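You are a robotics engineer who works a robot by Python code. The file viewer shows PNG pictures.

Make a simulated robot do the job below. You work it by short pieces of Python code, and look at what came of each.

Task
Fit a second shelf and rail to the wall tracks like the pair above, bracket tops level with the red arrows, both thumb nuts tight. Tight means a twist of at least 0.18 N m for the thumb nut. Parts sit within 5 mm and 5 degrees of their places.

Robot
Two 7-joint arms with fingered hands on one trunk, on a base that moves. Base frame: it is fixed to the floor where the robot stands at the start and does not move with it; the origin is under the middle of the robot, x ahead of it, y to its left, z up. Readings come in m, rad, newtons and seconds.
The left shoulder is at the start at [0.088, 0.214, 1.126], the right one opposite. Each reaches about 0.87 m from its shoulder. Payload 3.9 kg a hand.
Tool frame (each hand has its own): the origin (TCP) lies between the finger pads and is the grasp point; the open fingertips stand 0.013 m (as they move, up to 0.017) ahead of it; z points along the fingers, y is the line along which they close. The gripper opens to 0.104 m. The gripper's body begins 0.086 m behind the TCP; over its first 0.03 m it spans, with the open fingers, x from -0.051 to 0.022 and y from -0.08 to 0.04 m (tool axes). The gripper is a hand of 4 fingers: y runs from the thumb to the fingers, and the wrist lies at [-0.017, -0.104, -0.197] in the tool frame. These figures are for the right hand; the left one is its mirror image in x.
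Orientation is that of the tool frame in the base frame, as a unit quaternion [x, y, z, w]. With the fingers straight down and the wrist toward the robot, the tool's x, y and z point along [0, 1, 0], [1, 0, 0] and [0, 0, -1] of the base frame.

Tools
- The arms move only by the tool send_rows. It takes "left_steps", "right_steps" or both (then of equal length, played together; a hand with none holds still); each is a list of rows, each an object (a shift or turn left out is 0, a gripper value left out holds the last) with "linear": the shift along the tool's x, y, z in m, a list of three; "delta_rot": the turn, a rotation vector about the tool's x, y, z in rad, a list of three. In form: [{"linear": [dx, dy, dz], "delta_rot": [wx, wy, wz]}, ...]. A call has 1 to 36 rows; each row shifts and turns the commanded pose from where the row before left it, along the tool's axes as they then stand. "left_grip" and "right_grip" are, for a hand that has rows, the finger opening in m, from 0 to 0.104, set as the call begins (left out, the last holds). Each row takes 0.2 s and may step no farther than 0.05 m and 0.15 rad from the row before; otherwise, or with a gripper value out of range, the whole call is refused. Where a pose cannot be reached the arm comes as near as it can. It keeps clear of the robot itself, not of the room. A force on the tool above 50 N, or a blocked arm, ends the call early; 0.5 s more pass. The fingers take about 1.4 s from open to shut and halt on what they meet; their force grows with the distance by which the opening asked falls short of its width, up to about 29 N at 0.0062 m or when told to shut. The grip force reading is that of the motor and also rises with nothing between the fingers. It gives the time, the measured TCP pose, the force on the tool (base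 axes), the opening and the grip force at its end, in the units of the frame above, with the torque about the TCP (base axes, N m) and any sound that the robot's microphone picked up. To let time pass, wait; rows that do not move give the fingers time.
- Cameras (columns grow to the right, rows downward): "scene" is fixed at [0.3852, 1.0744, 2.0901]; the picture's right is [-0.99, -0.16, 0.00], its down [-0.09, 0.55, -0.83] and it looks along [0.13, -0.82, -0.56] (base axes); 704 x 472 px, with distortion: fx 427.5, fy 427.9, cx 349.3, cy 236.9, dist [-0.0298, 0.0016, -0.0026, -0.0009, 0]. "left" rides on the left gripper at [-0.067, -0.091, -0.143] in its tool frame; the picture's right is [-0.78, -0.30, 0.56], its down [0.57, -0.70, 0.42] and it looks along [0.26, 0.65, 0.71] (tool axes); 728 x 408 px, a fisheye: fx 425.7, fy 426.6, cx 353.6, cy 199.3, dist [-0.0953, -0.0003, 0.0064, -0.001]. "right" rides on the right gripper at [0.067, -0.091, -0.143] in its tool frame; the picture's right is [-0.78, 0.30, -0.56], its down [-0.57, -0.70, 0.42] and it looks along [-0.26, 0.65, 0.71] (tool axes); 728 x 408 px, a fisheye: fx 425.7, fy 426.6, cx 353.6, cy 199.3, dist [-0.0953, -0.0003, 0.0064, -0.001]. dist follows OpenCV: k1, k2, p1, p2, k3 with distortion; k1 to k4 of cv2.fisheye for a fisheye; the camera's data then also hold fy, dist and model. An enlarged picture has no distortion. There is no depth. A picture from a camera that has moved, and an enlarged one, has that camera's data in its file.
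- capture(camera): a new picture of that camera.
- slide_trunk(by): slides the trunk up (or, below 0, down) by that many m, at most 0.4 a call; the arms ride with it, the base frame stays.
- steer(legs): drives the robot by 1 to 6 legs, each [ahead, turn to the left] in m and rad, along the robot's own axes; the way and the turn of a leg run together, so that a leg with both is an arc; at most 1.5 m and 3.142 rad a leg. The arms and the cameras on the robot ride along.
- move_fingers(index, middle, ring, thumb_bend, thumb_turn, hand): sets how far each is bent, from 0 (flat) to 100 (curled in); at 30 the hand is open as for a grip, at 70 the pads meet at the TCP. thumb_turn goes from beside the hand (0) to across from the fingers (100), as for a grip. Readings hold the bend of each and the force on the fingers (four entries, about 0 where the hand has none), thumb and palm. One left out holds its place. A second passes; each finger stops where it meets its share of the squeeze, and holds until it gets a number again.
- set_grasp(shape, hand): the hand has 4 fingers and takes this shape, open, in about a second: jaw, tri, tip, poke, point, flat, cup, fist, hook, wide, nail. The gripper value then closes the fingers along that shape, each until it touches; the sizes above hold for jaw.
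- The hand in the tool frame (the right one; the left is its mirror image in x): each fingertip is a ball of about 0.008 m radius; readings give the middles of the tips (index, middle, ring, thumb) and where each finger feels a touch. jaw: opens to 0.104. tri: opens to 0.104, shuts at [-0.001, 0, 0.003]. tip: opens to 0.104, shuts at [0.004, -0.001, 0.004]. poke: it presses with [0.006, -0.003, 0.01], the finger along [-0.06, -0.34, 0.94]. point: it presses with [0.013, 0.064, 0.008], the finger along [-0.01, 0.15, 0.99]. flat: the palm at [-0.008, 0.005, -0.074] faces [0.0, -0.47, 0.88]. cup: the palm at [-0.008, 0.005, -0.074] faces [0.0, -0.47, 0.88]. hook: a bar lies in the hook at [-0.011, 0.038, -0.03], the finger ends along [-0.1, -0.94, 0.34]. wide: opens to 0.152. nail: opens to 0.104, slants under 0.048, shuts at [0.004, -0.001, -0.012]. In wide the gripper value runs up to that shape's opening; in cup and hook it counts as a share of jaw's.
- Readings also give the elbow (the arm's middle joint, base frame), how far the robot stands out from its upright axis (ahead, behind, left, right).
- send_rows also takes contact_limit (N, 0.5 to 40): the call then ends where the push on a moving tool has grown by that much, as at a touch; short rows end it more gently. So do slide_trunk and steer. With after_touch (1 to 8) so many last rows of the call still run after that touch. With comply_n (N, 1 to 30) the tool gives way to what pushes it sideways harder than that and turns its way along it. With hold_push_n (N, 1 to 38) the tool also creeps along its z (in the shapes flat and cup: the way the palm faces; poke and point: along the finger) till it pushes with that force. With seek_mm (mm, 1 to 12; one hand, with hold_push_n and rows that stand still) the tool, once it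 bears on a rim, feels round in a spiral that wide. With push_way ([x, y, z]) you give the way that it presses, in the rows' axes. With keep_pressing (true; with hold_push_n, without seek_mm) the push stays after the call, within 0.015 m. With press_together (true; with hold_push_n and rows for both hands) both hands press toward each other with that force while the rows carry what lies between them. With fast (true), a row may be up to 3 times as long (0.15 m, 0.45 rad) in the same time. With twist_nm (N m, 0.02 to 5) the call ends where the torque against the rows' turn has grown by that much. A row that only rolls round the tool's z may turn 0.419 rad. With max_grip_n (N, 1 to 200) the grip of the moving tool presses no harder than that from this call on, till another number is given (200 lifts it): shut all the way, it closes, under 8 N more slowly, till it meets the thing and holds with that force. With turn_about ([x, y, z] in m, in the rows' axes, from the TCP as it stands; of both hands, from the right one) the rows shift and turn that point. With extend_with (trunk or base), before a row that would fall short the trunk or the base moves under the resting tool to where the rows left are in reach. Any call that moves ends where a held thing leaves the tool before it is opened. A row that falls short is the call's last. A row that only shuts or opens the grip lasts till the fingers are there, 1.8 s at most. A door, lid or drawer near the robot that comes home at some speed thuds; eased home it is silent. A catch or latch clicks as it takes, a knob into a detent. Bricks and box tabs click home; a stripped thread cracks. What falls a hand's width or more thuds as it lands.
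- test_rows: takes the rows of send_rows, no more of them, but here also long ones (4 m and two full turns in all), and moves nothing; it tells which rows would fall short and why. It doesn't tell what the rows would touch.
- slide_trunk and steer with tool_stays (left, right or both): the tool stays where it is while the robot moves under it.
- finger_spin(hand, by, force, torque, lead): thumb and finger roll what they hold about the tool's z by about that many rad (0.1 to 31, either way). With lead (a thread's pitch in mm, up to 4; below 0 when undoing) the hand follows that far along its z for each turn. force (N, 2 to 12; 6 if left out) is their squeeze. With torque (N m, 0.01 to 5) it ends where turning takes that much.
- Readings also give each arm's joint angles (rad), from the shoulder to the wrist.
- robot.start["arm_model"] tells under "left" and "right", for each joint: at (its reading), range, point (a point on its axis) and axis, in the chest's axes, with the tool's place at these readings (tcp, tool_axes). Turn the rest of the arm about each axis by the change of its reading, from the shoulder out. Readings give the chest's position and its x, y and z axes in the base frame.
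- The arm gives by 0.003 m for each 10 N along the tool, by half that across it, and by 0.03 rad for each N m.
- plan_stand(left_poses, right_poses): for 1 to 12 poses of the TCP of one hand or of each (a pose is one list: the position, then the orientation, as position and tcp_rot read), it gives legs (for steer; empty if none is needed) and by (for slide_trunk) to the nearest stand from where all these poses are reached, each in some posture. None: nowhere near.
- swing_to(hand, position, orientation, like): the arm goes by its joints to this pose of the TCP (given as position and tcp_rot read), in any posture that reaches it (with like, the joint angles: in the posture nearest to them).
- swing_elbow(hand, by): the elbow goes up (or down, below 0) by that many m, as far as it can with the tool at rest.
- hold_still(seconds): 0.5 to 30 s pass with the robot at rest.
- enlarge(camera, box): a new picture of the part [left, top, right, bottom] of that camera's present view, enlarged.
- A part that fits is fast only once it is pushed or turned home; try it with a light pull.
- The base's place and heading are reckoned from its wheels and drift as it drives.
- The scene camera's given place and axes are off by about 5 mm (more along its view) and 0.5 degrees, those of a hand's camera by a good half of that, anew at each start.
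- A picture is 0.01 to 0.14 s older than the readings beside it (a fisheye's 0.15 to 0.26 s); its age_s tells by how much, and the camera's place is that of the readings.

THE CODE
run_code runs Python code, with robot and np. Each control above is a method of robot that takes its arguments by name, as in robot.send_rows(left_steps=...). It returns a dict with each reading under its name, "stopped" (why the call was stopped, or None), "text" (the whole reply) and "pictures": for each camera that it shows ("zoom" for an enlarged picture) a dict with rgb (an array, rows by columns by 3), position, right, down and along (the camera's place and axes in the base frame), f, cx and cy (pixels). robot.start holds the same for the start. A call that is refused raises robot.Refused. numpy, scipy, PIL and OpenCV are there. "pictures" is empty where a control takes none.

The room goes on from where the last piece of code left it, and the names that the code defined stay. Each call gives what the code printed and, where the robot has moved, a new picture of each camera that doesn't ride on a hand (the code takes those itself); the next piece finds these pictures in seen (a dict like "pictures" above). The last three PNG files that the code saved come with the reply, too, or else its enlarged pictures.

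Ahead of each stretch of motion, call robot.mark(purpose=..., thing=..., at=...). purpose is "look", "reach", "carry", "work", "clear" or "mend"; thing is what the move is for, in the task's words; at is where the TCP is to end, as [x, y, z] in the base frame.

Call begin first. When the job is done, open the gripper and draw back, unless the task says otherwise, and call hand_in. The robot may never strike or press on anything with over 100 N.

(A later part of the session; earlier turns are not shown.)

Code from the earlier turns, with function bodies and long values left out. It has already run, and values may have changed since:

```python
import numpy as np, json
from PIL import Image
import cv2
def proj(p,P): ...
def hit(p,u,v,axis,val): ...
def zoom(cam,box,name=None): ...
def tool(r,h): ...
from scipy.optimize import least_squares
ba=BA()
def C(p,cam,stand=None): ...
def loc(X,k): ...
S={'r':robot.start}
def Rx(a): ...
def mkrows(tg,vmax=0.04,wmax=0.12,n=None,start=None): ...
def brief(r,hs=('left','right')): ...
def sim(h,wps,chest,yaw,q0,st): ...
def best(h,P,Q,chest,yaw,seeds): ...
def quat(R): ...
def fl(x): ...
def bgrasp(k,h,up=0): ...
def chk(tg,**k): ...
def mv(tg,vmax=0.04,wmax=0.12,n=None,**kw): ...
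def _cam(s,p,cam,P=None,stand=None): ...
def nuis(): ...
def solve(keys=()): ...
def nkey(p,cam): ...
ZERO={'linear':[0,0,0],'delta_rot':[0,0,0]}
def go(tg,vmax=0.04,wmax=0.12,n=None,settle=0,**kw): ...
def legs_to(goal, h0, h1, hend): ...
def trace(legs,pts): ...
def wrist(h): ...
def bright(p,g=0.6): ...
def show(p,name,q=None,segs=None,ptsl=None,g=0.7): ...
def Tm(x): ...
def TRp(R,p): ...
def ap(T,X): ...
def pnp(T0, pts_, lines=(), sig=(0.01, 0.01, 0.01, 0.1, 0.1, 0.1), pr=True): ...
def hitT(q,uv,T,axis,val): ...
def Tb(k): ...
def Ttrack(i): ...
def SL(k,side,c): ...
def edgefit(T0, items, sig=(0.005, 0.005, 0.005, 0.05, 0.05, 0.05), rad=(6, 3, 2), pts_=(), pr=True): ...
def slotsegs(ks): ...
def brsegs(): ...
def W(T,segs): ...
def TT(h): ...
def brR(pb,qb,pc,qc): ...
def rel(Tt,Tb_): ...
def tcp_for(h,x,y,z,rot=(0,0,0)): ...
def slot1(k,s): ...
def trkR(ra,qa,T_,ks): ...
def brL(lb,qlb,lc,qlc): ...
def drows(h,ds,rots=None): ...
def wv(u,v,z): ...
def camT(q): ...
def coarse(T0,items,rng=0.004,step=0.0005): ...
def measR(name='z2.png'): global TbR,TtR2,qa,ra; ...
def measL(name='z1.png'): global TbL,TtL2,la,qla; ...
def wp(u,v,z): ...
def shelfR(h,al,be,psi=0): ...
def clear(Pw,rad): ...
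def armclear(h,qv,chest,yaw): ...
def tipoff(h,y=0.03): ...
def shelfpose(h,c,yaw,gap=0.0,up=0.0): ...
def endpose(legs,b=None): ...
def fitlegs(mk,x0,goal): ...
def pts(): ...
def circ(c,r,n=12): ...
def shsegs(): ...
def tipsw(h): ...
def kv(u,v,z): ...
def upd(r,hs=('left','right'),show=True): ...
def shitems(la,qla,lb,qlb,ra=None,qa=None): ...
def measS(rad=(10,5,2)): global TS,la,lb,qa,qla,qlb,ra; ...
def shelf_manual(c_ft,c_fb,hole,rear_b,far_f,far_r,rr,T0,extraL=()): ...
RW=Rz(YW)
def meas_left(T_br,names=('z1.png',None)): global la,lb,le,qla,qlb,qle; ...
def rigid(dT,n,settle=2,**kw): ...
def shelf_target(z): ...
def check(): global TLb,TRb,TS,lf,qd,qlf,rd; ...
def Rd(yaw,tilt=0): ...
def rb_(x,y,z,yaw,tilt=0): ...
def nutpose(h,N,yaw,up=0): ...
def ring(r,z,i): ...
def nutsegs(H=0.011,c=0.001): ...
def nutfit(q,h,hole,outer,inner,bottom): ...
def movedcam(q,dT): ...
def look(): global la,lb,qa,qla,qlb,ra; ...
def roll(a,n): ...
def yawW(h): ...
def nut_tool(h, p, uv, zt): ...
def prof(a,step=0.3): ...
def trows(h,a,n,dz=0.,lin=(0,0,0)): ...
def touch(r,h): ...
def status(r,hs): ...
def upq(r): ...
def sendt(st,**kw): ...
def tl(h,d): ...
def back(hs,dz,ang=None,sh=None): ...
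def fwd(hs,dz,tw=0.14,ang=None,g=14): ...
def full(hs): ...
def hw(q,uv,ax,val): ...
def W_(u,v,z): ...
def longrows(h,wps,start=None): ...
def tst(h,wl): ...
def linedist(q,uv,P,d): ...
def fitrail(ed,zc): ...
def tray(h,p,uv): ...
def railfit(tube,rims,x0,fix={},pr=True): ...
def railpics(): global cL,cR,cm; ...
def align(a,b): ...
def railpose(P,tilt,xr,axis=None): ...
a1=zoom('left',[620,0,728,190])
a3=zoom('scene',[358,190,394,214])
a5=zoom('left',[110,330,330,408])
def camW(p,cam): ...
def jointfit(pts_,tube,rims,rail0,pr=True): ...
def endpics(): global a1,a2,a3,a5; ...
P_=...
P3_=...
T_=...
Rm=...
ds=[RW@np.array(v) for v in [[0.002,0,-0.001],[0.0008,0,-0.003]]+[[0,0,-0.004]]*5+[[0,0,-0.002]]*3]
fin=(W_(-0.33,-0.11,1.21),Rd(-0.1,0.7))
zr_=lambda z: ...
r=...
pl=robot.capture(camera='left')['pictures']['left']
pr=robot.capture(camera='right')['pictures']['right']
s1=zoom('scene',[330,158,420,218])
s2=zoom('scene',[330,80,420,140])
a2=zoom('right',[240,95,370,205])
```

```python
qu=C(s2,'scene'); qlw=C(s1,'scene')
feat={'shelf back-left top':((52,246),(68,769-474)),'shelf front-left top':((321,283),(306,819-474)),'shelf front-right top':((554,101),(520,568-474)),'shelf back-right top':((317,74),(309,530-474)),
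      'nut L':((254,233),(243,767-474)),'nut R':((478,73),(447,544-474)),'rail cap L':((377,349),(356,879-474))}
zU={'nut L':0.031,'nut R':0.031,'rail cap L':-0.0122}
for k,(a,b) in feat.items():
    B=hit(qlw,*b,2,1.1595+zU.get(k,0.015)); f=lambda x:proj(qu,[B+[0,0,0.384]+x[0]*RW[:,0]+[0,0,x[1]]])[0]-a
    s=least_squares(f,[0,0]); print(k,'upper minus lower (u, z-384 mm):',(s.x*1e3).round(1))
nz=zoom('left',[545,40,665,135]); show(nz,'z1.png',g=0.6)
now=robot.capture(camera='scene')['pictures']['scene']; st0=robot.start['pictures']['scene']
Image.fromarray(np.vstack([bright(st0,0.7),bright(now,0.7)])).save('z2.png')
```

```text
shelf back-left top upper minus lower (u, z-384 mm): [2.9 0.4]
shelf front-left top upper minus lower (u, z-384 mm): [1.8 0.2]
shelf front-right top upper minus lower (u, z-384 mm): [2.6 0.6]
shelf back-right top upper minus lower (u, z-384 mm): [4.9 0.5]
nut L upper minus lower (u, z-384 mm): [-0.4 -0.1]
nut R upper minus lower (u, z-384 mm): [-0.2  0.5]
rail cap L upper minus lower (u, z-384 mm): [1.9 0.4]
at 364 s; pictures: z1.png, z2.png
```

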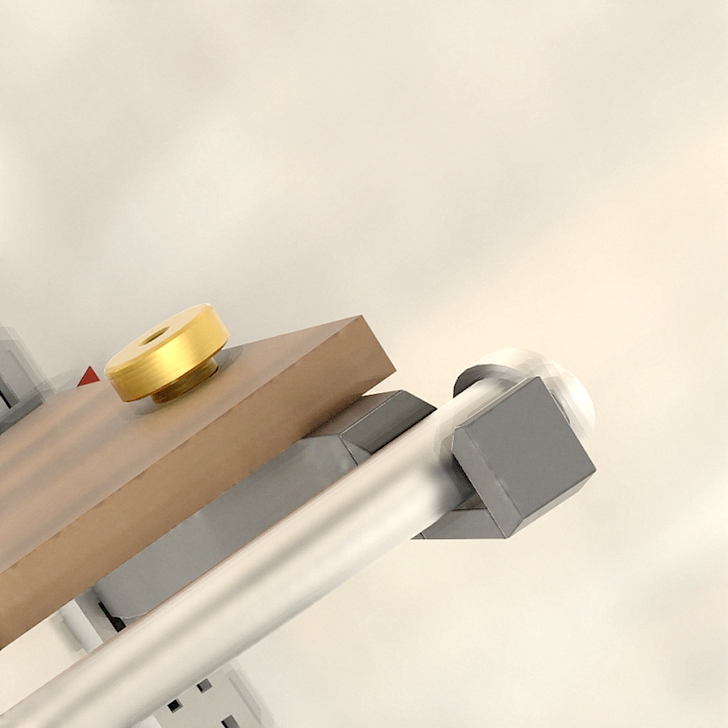

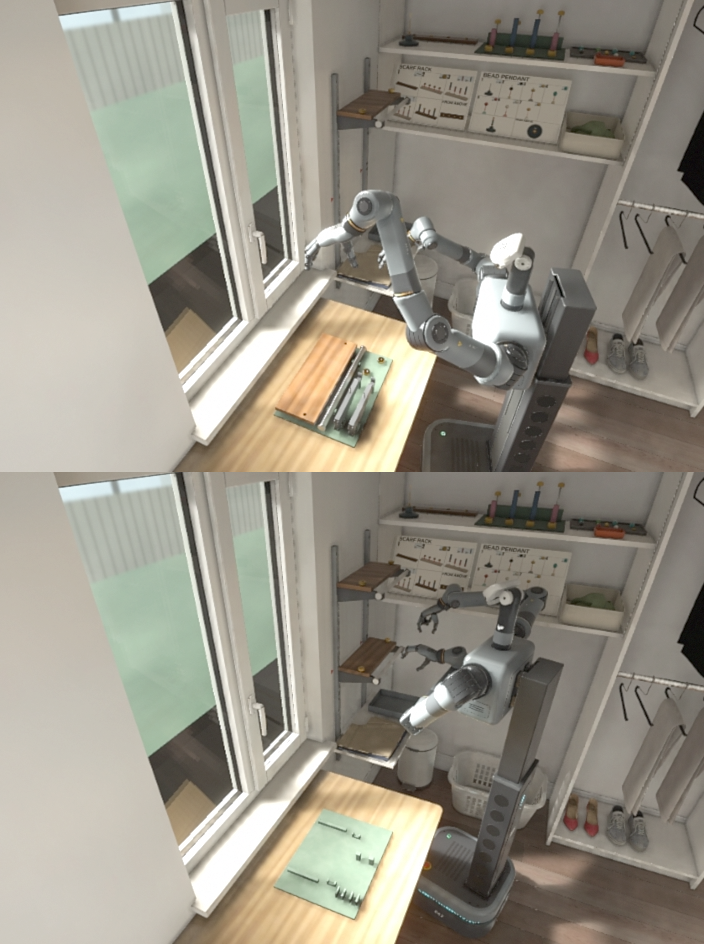

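```python
boxes={'U_br':(371,89),'L_br':(370,165),'U_bl':(337,111),'L_bl':(339,195)}
zz={k:zoom('scene',[u-9,v-6,u+9,v+6]) for k,(u,v) in boxes.items()}
Image.fromarray(np.vstack([np.hstack([bright(zz['U_bl'],0.6),bright(zz['U_br'],0.6)]),np.hstack([bright(zz['L_bl'],0.6),bright(zz['L_br'],0.6)])])).save('z1.png')
rc_=zoom('right',[335,0,415,70]); show(rc_,'z2.png',g=0.7)
```

```text
at 364 s; pictures: z1.png, z2.png
```

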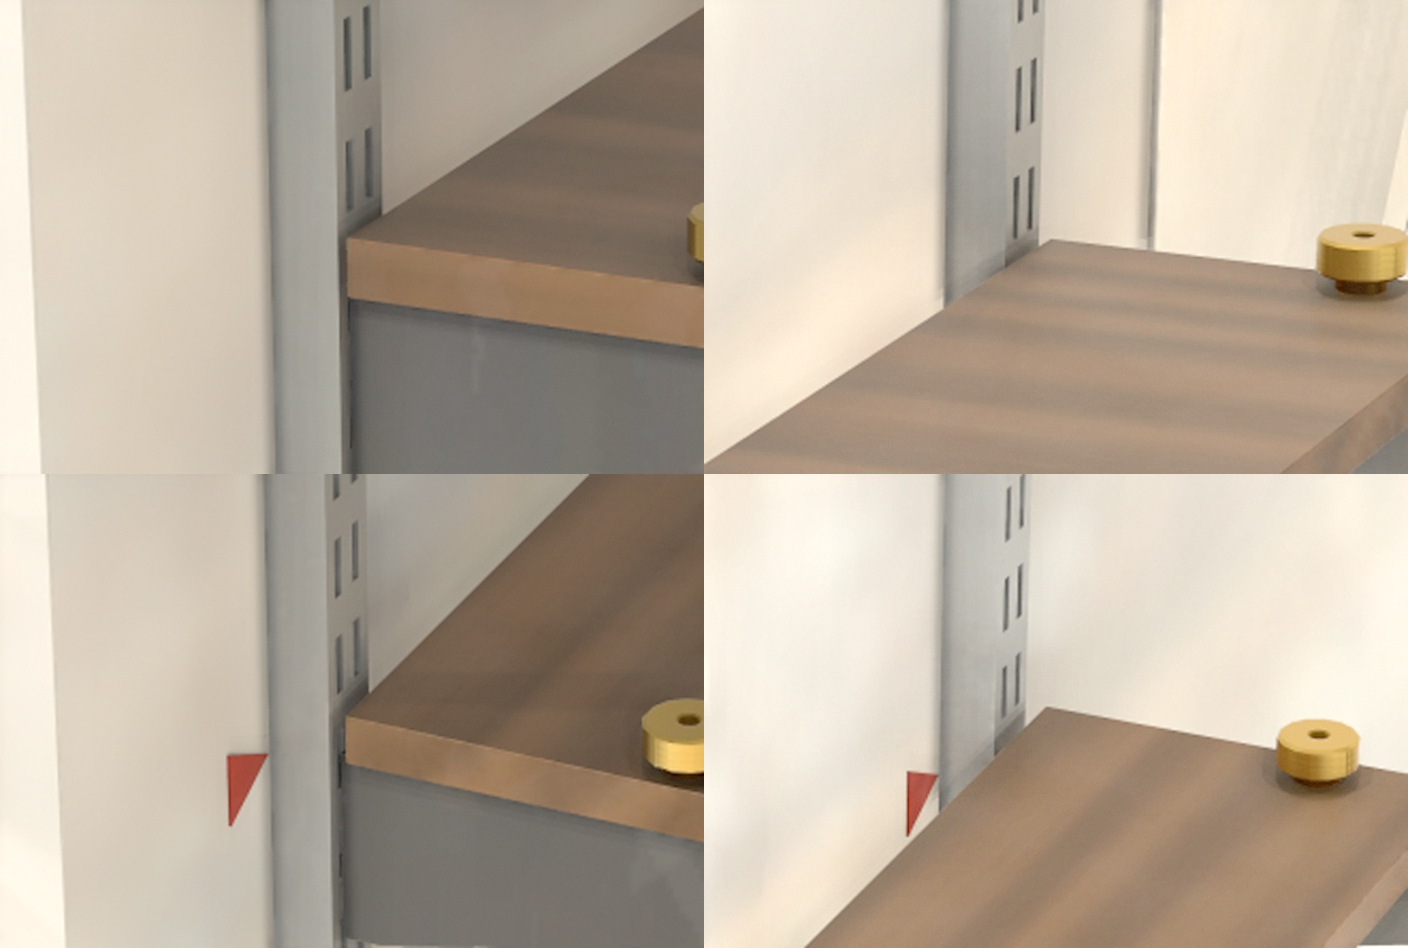

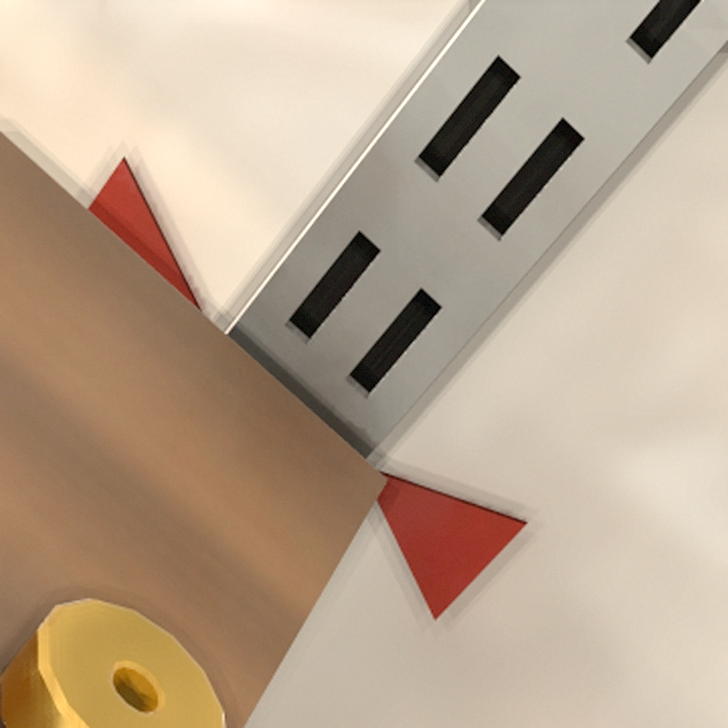

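```python
obs={'U_br':([(311,240),(327,230)],(346,239),-0.34),'L_br':([(299,241),(312,230)],(343,233),-0.34),'U_bl':([(349,212),(370,197)],(347,239),0.),'L_bl':([(339,219),(356,203)],(346,243),0.)}
for const in (0.005,0.007,0.009):
    o_={}
    for k,(sl_,cn,v0) in obs.items():
        q=C(zz[k],'scene'); Sx=np.mean([hw(q,u,1,v0+0.005+s*0.0064) for u,s in zip(sl_,(1,-1))],0)
        o_[k]=(hw(q,cn,2,Sx[2]-const)-Sx)*1e3
    print(const,{k:v.round(1) for k,v in o_.items()},'\n   lower-upper: left',(o_['L_bl']-o_['U_bl']).round(1),'right',(o_['L_br']-o_['U_br']).round(1))
# right hand camera: corner against the track face and the arrows
q=C(rc_,'right')
sb=[hw(q,u,0,-0.0205) for u in [(298,332),(359,387)]]; print('slot bottoms',np.array(sb).round(4)); ar=hw(q,(381,471),0,0.0); print('arrow tip',ar.round(4))
ed_=[hw(q,u,0,-0.0205) for u in [(231,331),(371,460)]]; print('track edges',np.array(ed_).round(4))
for dz_ in (0.014,0.015,0.016): print(dz_,'corner',hw(q,(387,482),2,ar[2]+dz_).round(4))
```

```text
0.005 {'U_br': array([ -2.4, -17.1,  -5. ]), 'L_br': array([ -7. , -17.5,  -5. ]), 'U_bl': array([-2.6, 13.9, -5. ]), 'L_bl': array([-4.1, 10.2, -5. ])} 
   lower-upper: left [-1.4 -3.7 -0. ] right [-4.6 -0.4 -0. ]
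0.007 {'U_br': array([  0.3, -24.5,  -7. ]), 'L_br': array([ -5.4, -21.8,  -7. ]), 'U_bl': array([ 0.1,  8. , -7. ]), 'L_bl': array([-2.5,  6.8, -7. ])} 
   lower-upper: left [-2.6 -1.3 -0. ] right [-5.7  2.7 -0. ]
0.009 {'U_br': array([  3.1, -31.8,  -9. ]), 'L_br': array([ -3.8, -26. ,  -9. ]), 'U_bl': array([ 2.9,  2.1, -9. ]), 'L_bl': array([-0.9,  3.3, -9. ])} 
   lower-upper: left [-3.8  1.2 -0. ] right [-6.9  5.8 -0. ]
slot bottoms [[-0.0205 -0.333   0.0211]
 [-0.0205 -0.3451  0.0212]]
arrow tip [ 0.     -0.3581  0.0018]
track edges [[-0.0205 -0.3252  0.0139]
 [-0.0205 -0.3537  0.0135]]
0.014 corner [-0.0262 -0.3571  0.0158]
0.015 corner [-0.0279 -0.3569  0.0168]
0.016 corner [-0.0297 -0.3567  0.0178]
at 364 s; pictures: none, as the robot has not moved
```

```python
rF=zoom('right',[255,0,415,190]); show(rF,'z1.png',g=0.7)
lF=zoom('left',[490,20,670,170]); show(lF,'z2.png',g=0.6)
u_=zoom('scene',[391-9,95-6,391+9,95+6]); l_=zoom('scene',[390-9,172-6,390+9,172+6])
Image.fromarray(cv2.resize(np.vstack([bright(u_,0.6)[100:400,300:700],bright(l_,0.6)[100:400,300:700]]),None,fx=2,fy=2,interpolation=cv2.INTER_CUBIC)).save('z3.png')
print(ba.p['sdim'],ba.p['bdim'])
```

```text
[0.1494 0.3698 0.0149 0.0429 0.3404] [ 0.0154  0.1677  0.1097  0.0258  0.2028 -0.0018]
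at 364 s; pictures: z1.png, z2.png, z3.png
```

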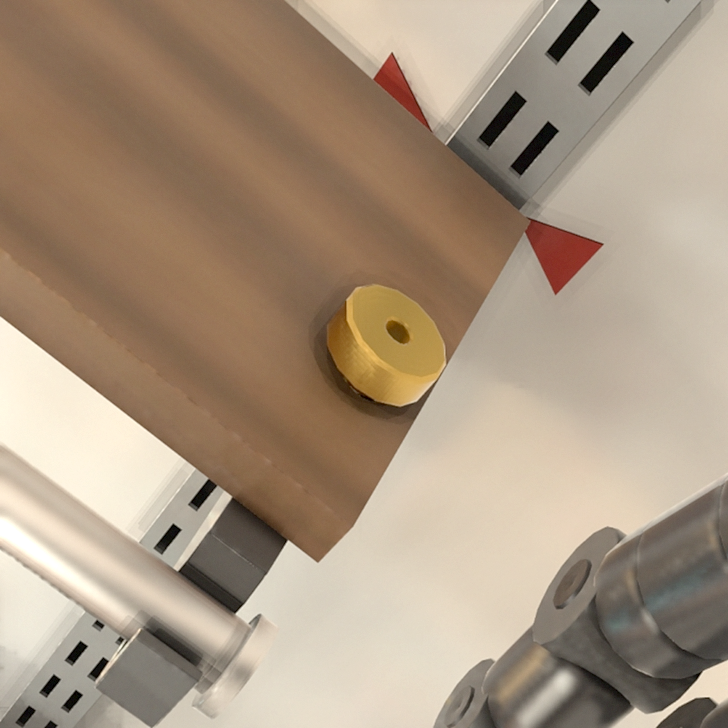

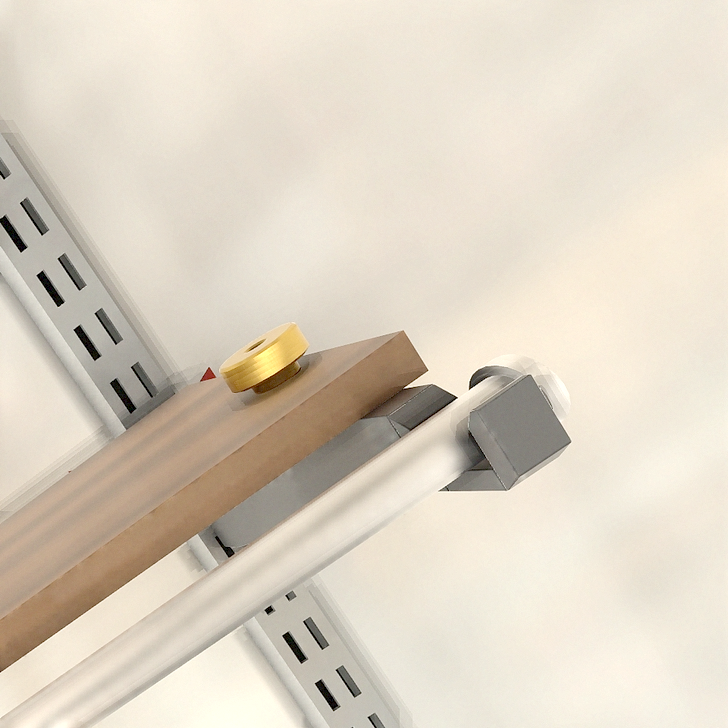

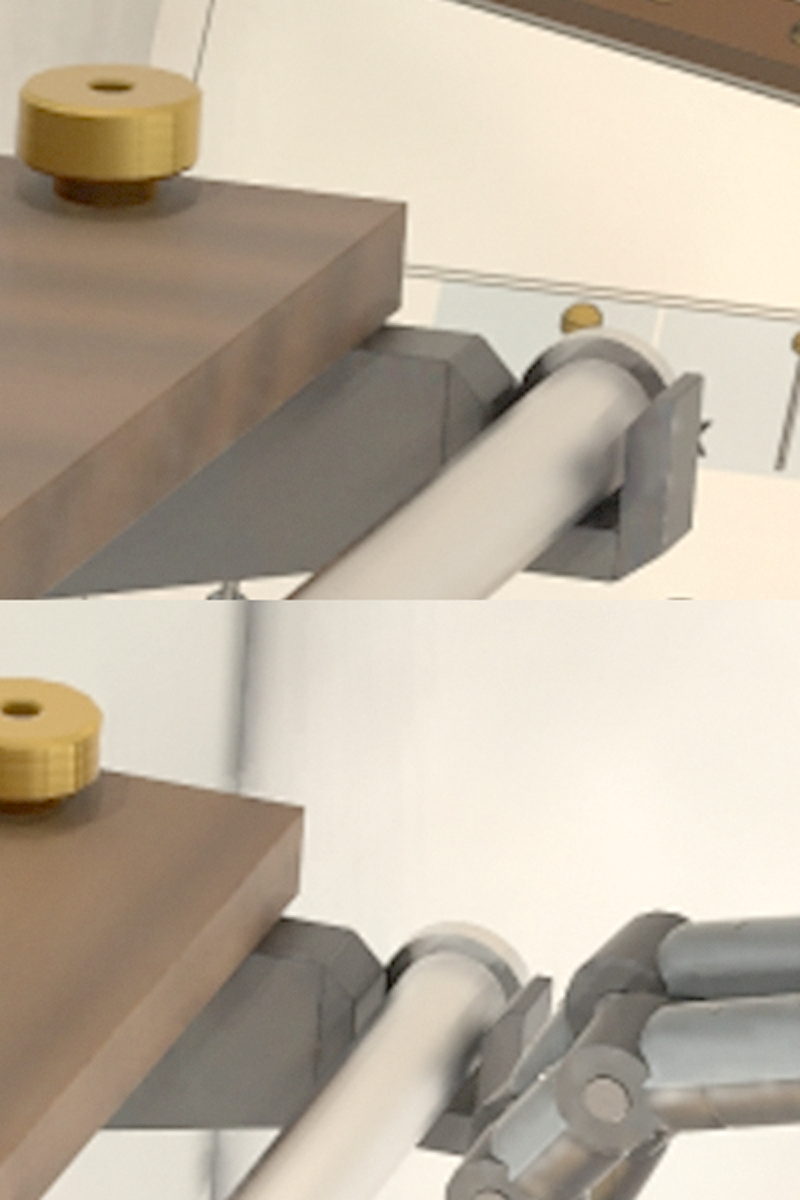

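```python
f2=lambda x,y:(300+x/2,100+y/2)
qU=C(u_,'scene'); qL=C(l_,'scene')
for nm,q,z,prs in [('upper R',qU,0.384,[((383,325),(475,334)),((355,349),(447,360))]),('lower R',qL,0.0,[((283,317),(351,330)),((253,351),(324,362))])]:
    print(nm,[round(float(np.linalg.norm(hw(q,f2(*a),2,z)-hw(q,f2(*b),2,z)))*1e3,1) for a,b in prs])
q=C(rF,'right')
# height of the bracket top in this picture from the known depth of the shelf
for zt in (0.014,0.0155,0.017):
    bk=hw(q,(529,221),2,zt); fr_=hw(q,(354,526),2,zt); fb=hw(q,(319,562),2,zt-0.015); nt_=hw(q,(398,331),2,zt+0.016)
    print(zt,'depth %.1f'%((bk[0]-fr_[0])*1e3),'front',fr_.round(4),fb.round(4),'nut from front %.1f, from end %.1f'%((nt_[0]-fr_[0])*1e3,(nt_[1]-fr_[1]-(bk[1]-fr_[1])*0.29)*1e3))
r=S['r']; print(r['left_opening'],r['right_opening'],loc(tipsw('left')[0],'W'),loc(tipsw('right')[0],'W'))
```

```text
upper R [14.3, 14.5]
lower R [12.0, 12.2]
0.014 depth 150.5 front [-0.1732 -0.3562  0.014 ] [-0.174  -0.3561 -0.001 ] nut from front 45.0, from end 16.9
0.0155 depth 149.5 front [-0.1749 -0.3559  0.0155] [-0.1755 -0.3558  0.0005] nut from front 44.5, from end 16.8
0.017 depth 148.4 front [-0.1765 -0.3556  0.017 ] [-0.1771 -0.3555  0.002 ] nut from front 44.0, from end 16.7
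0.07 0.0448 [-0.2949 -0.1235  0.0776] [-0.2908 -0.3751  0.0872]
at 364 s; pictures: none, as the robot has not moved
```

Request:
hand_in()

```text
Handed in.
```

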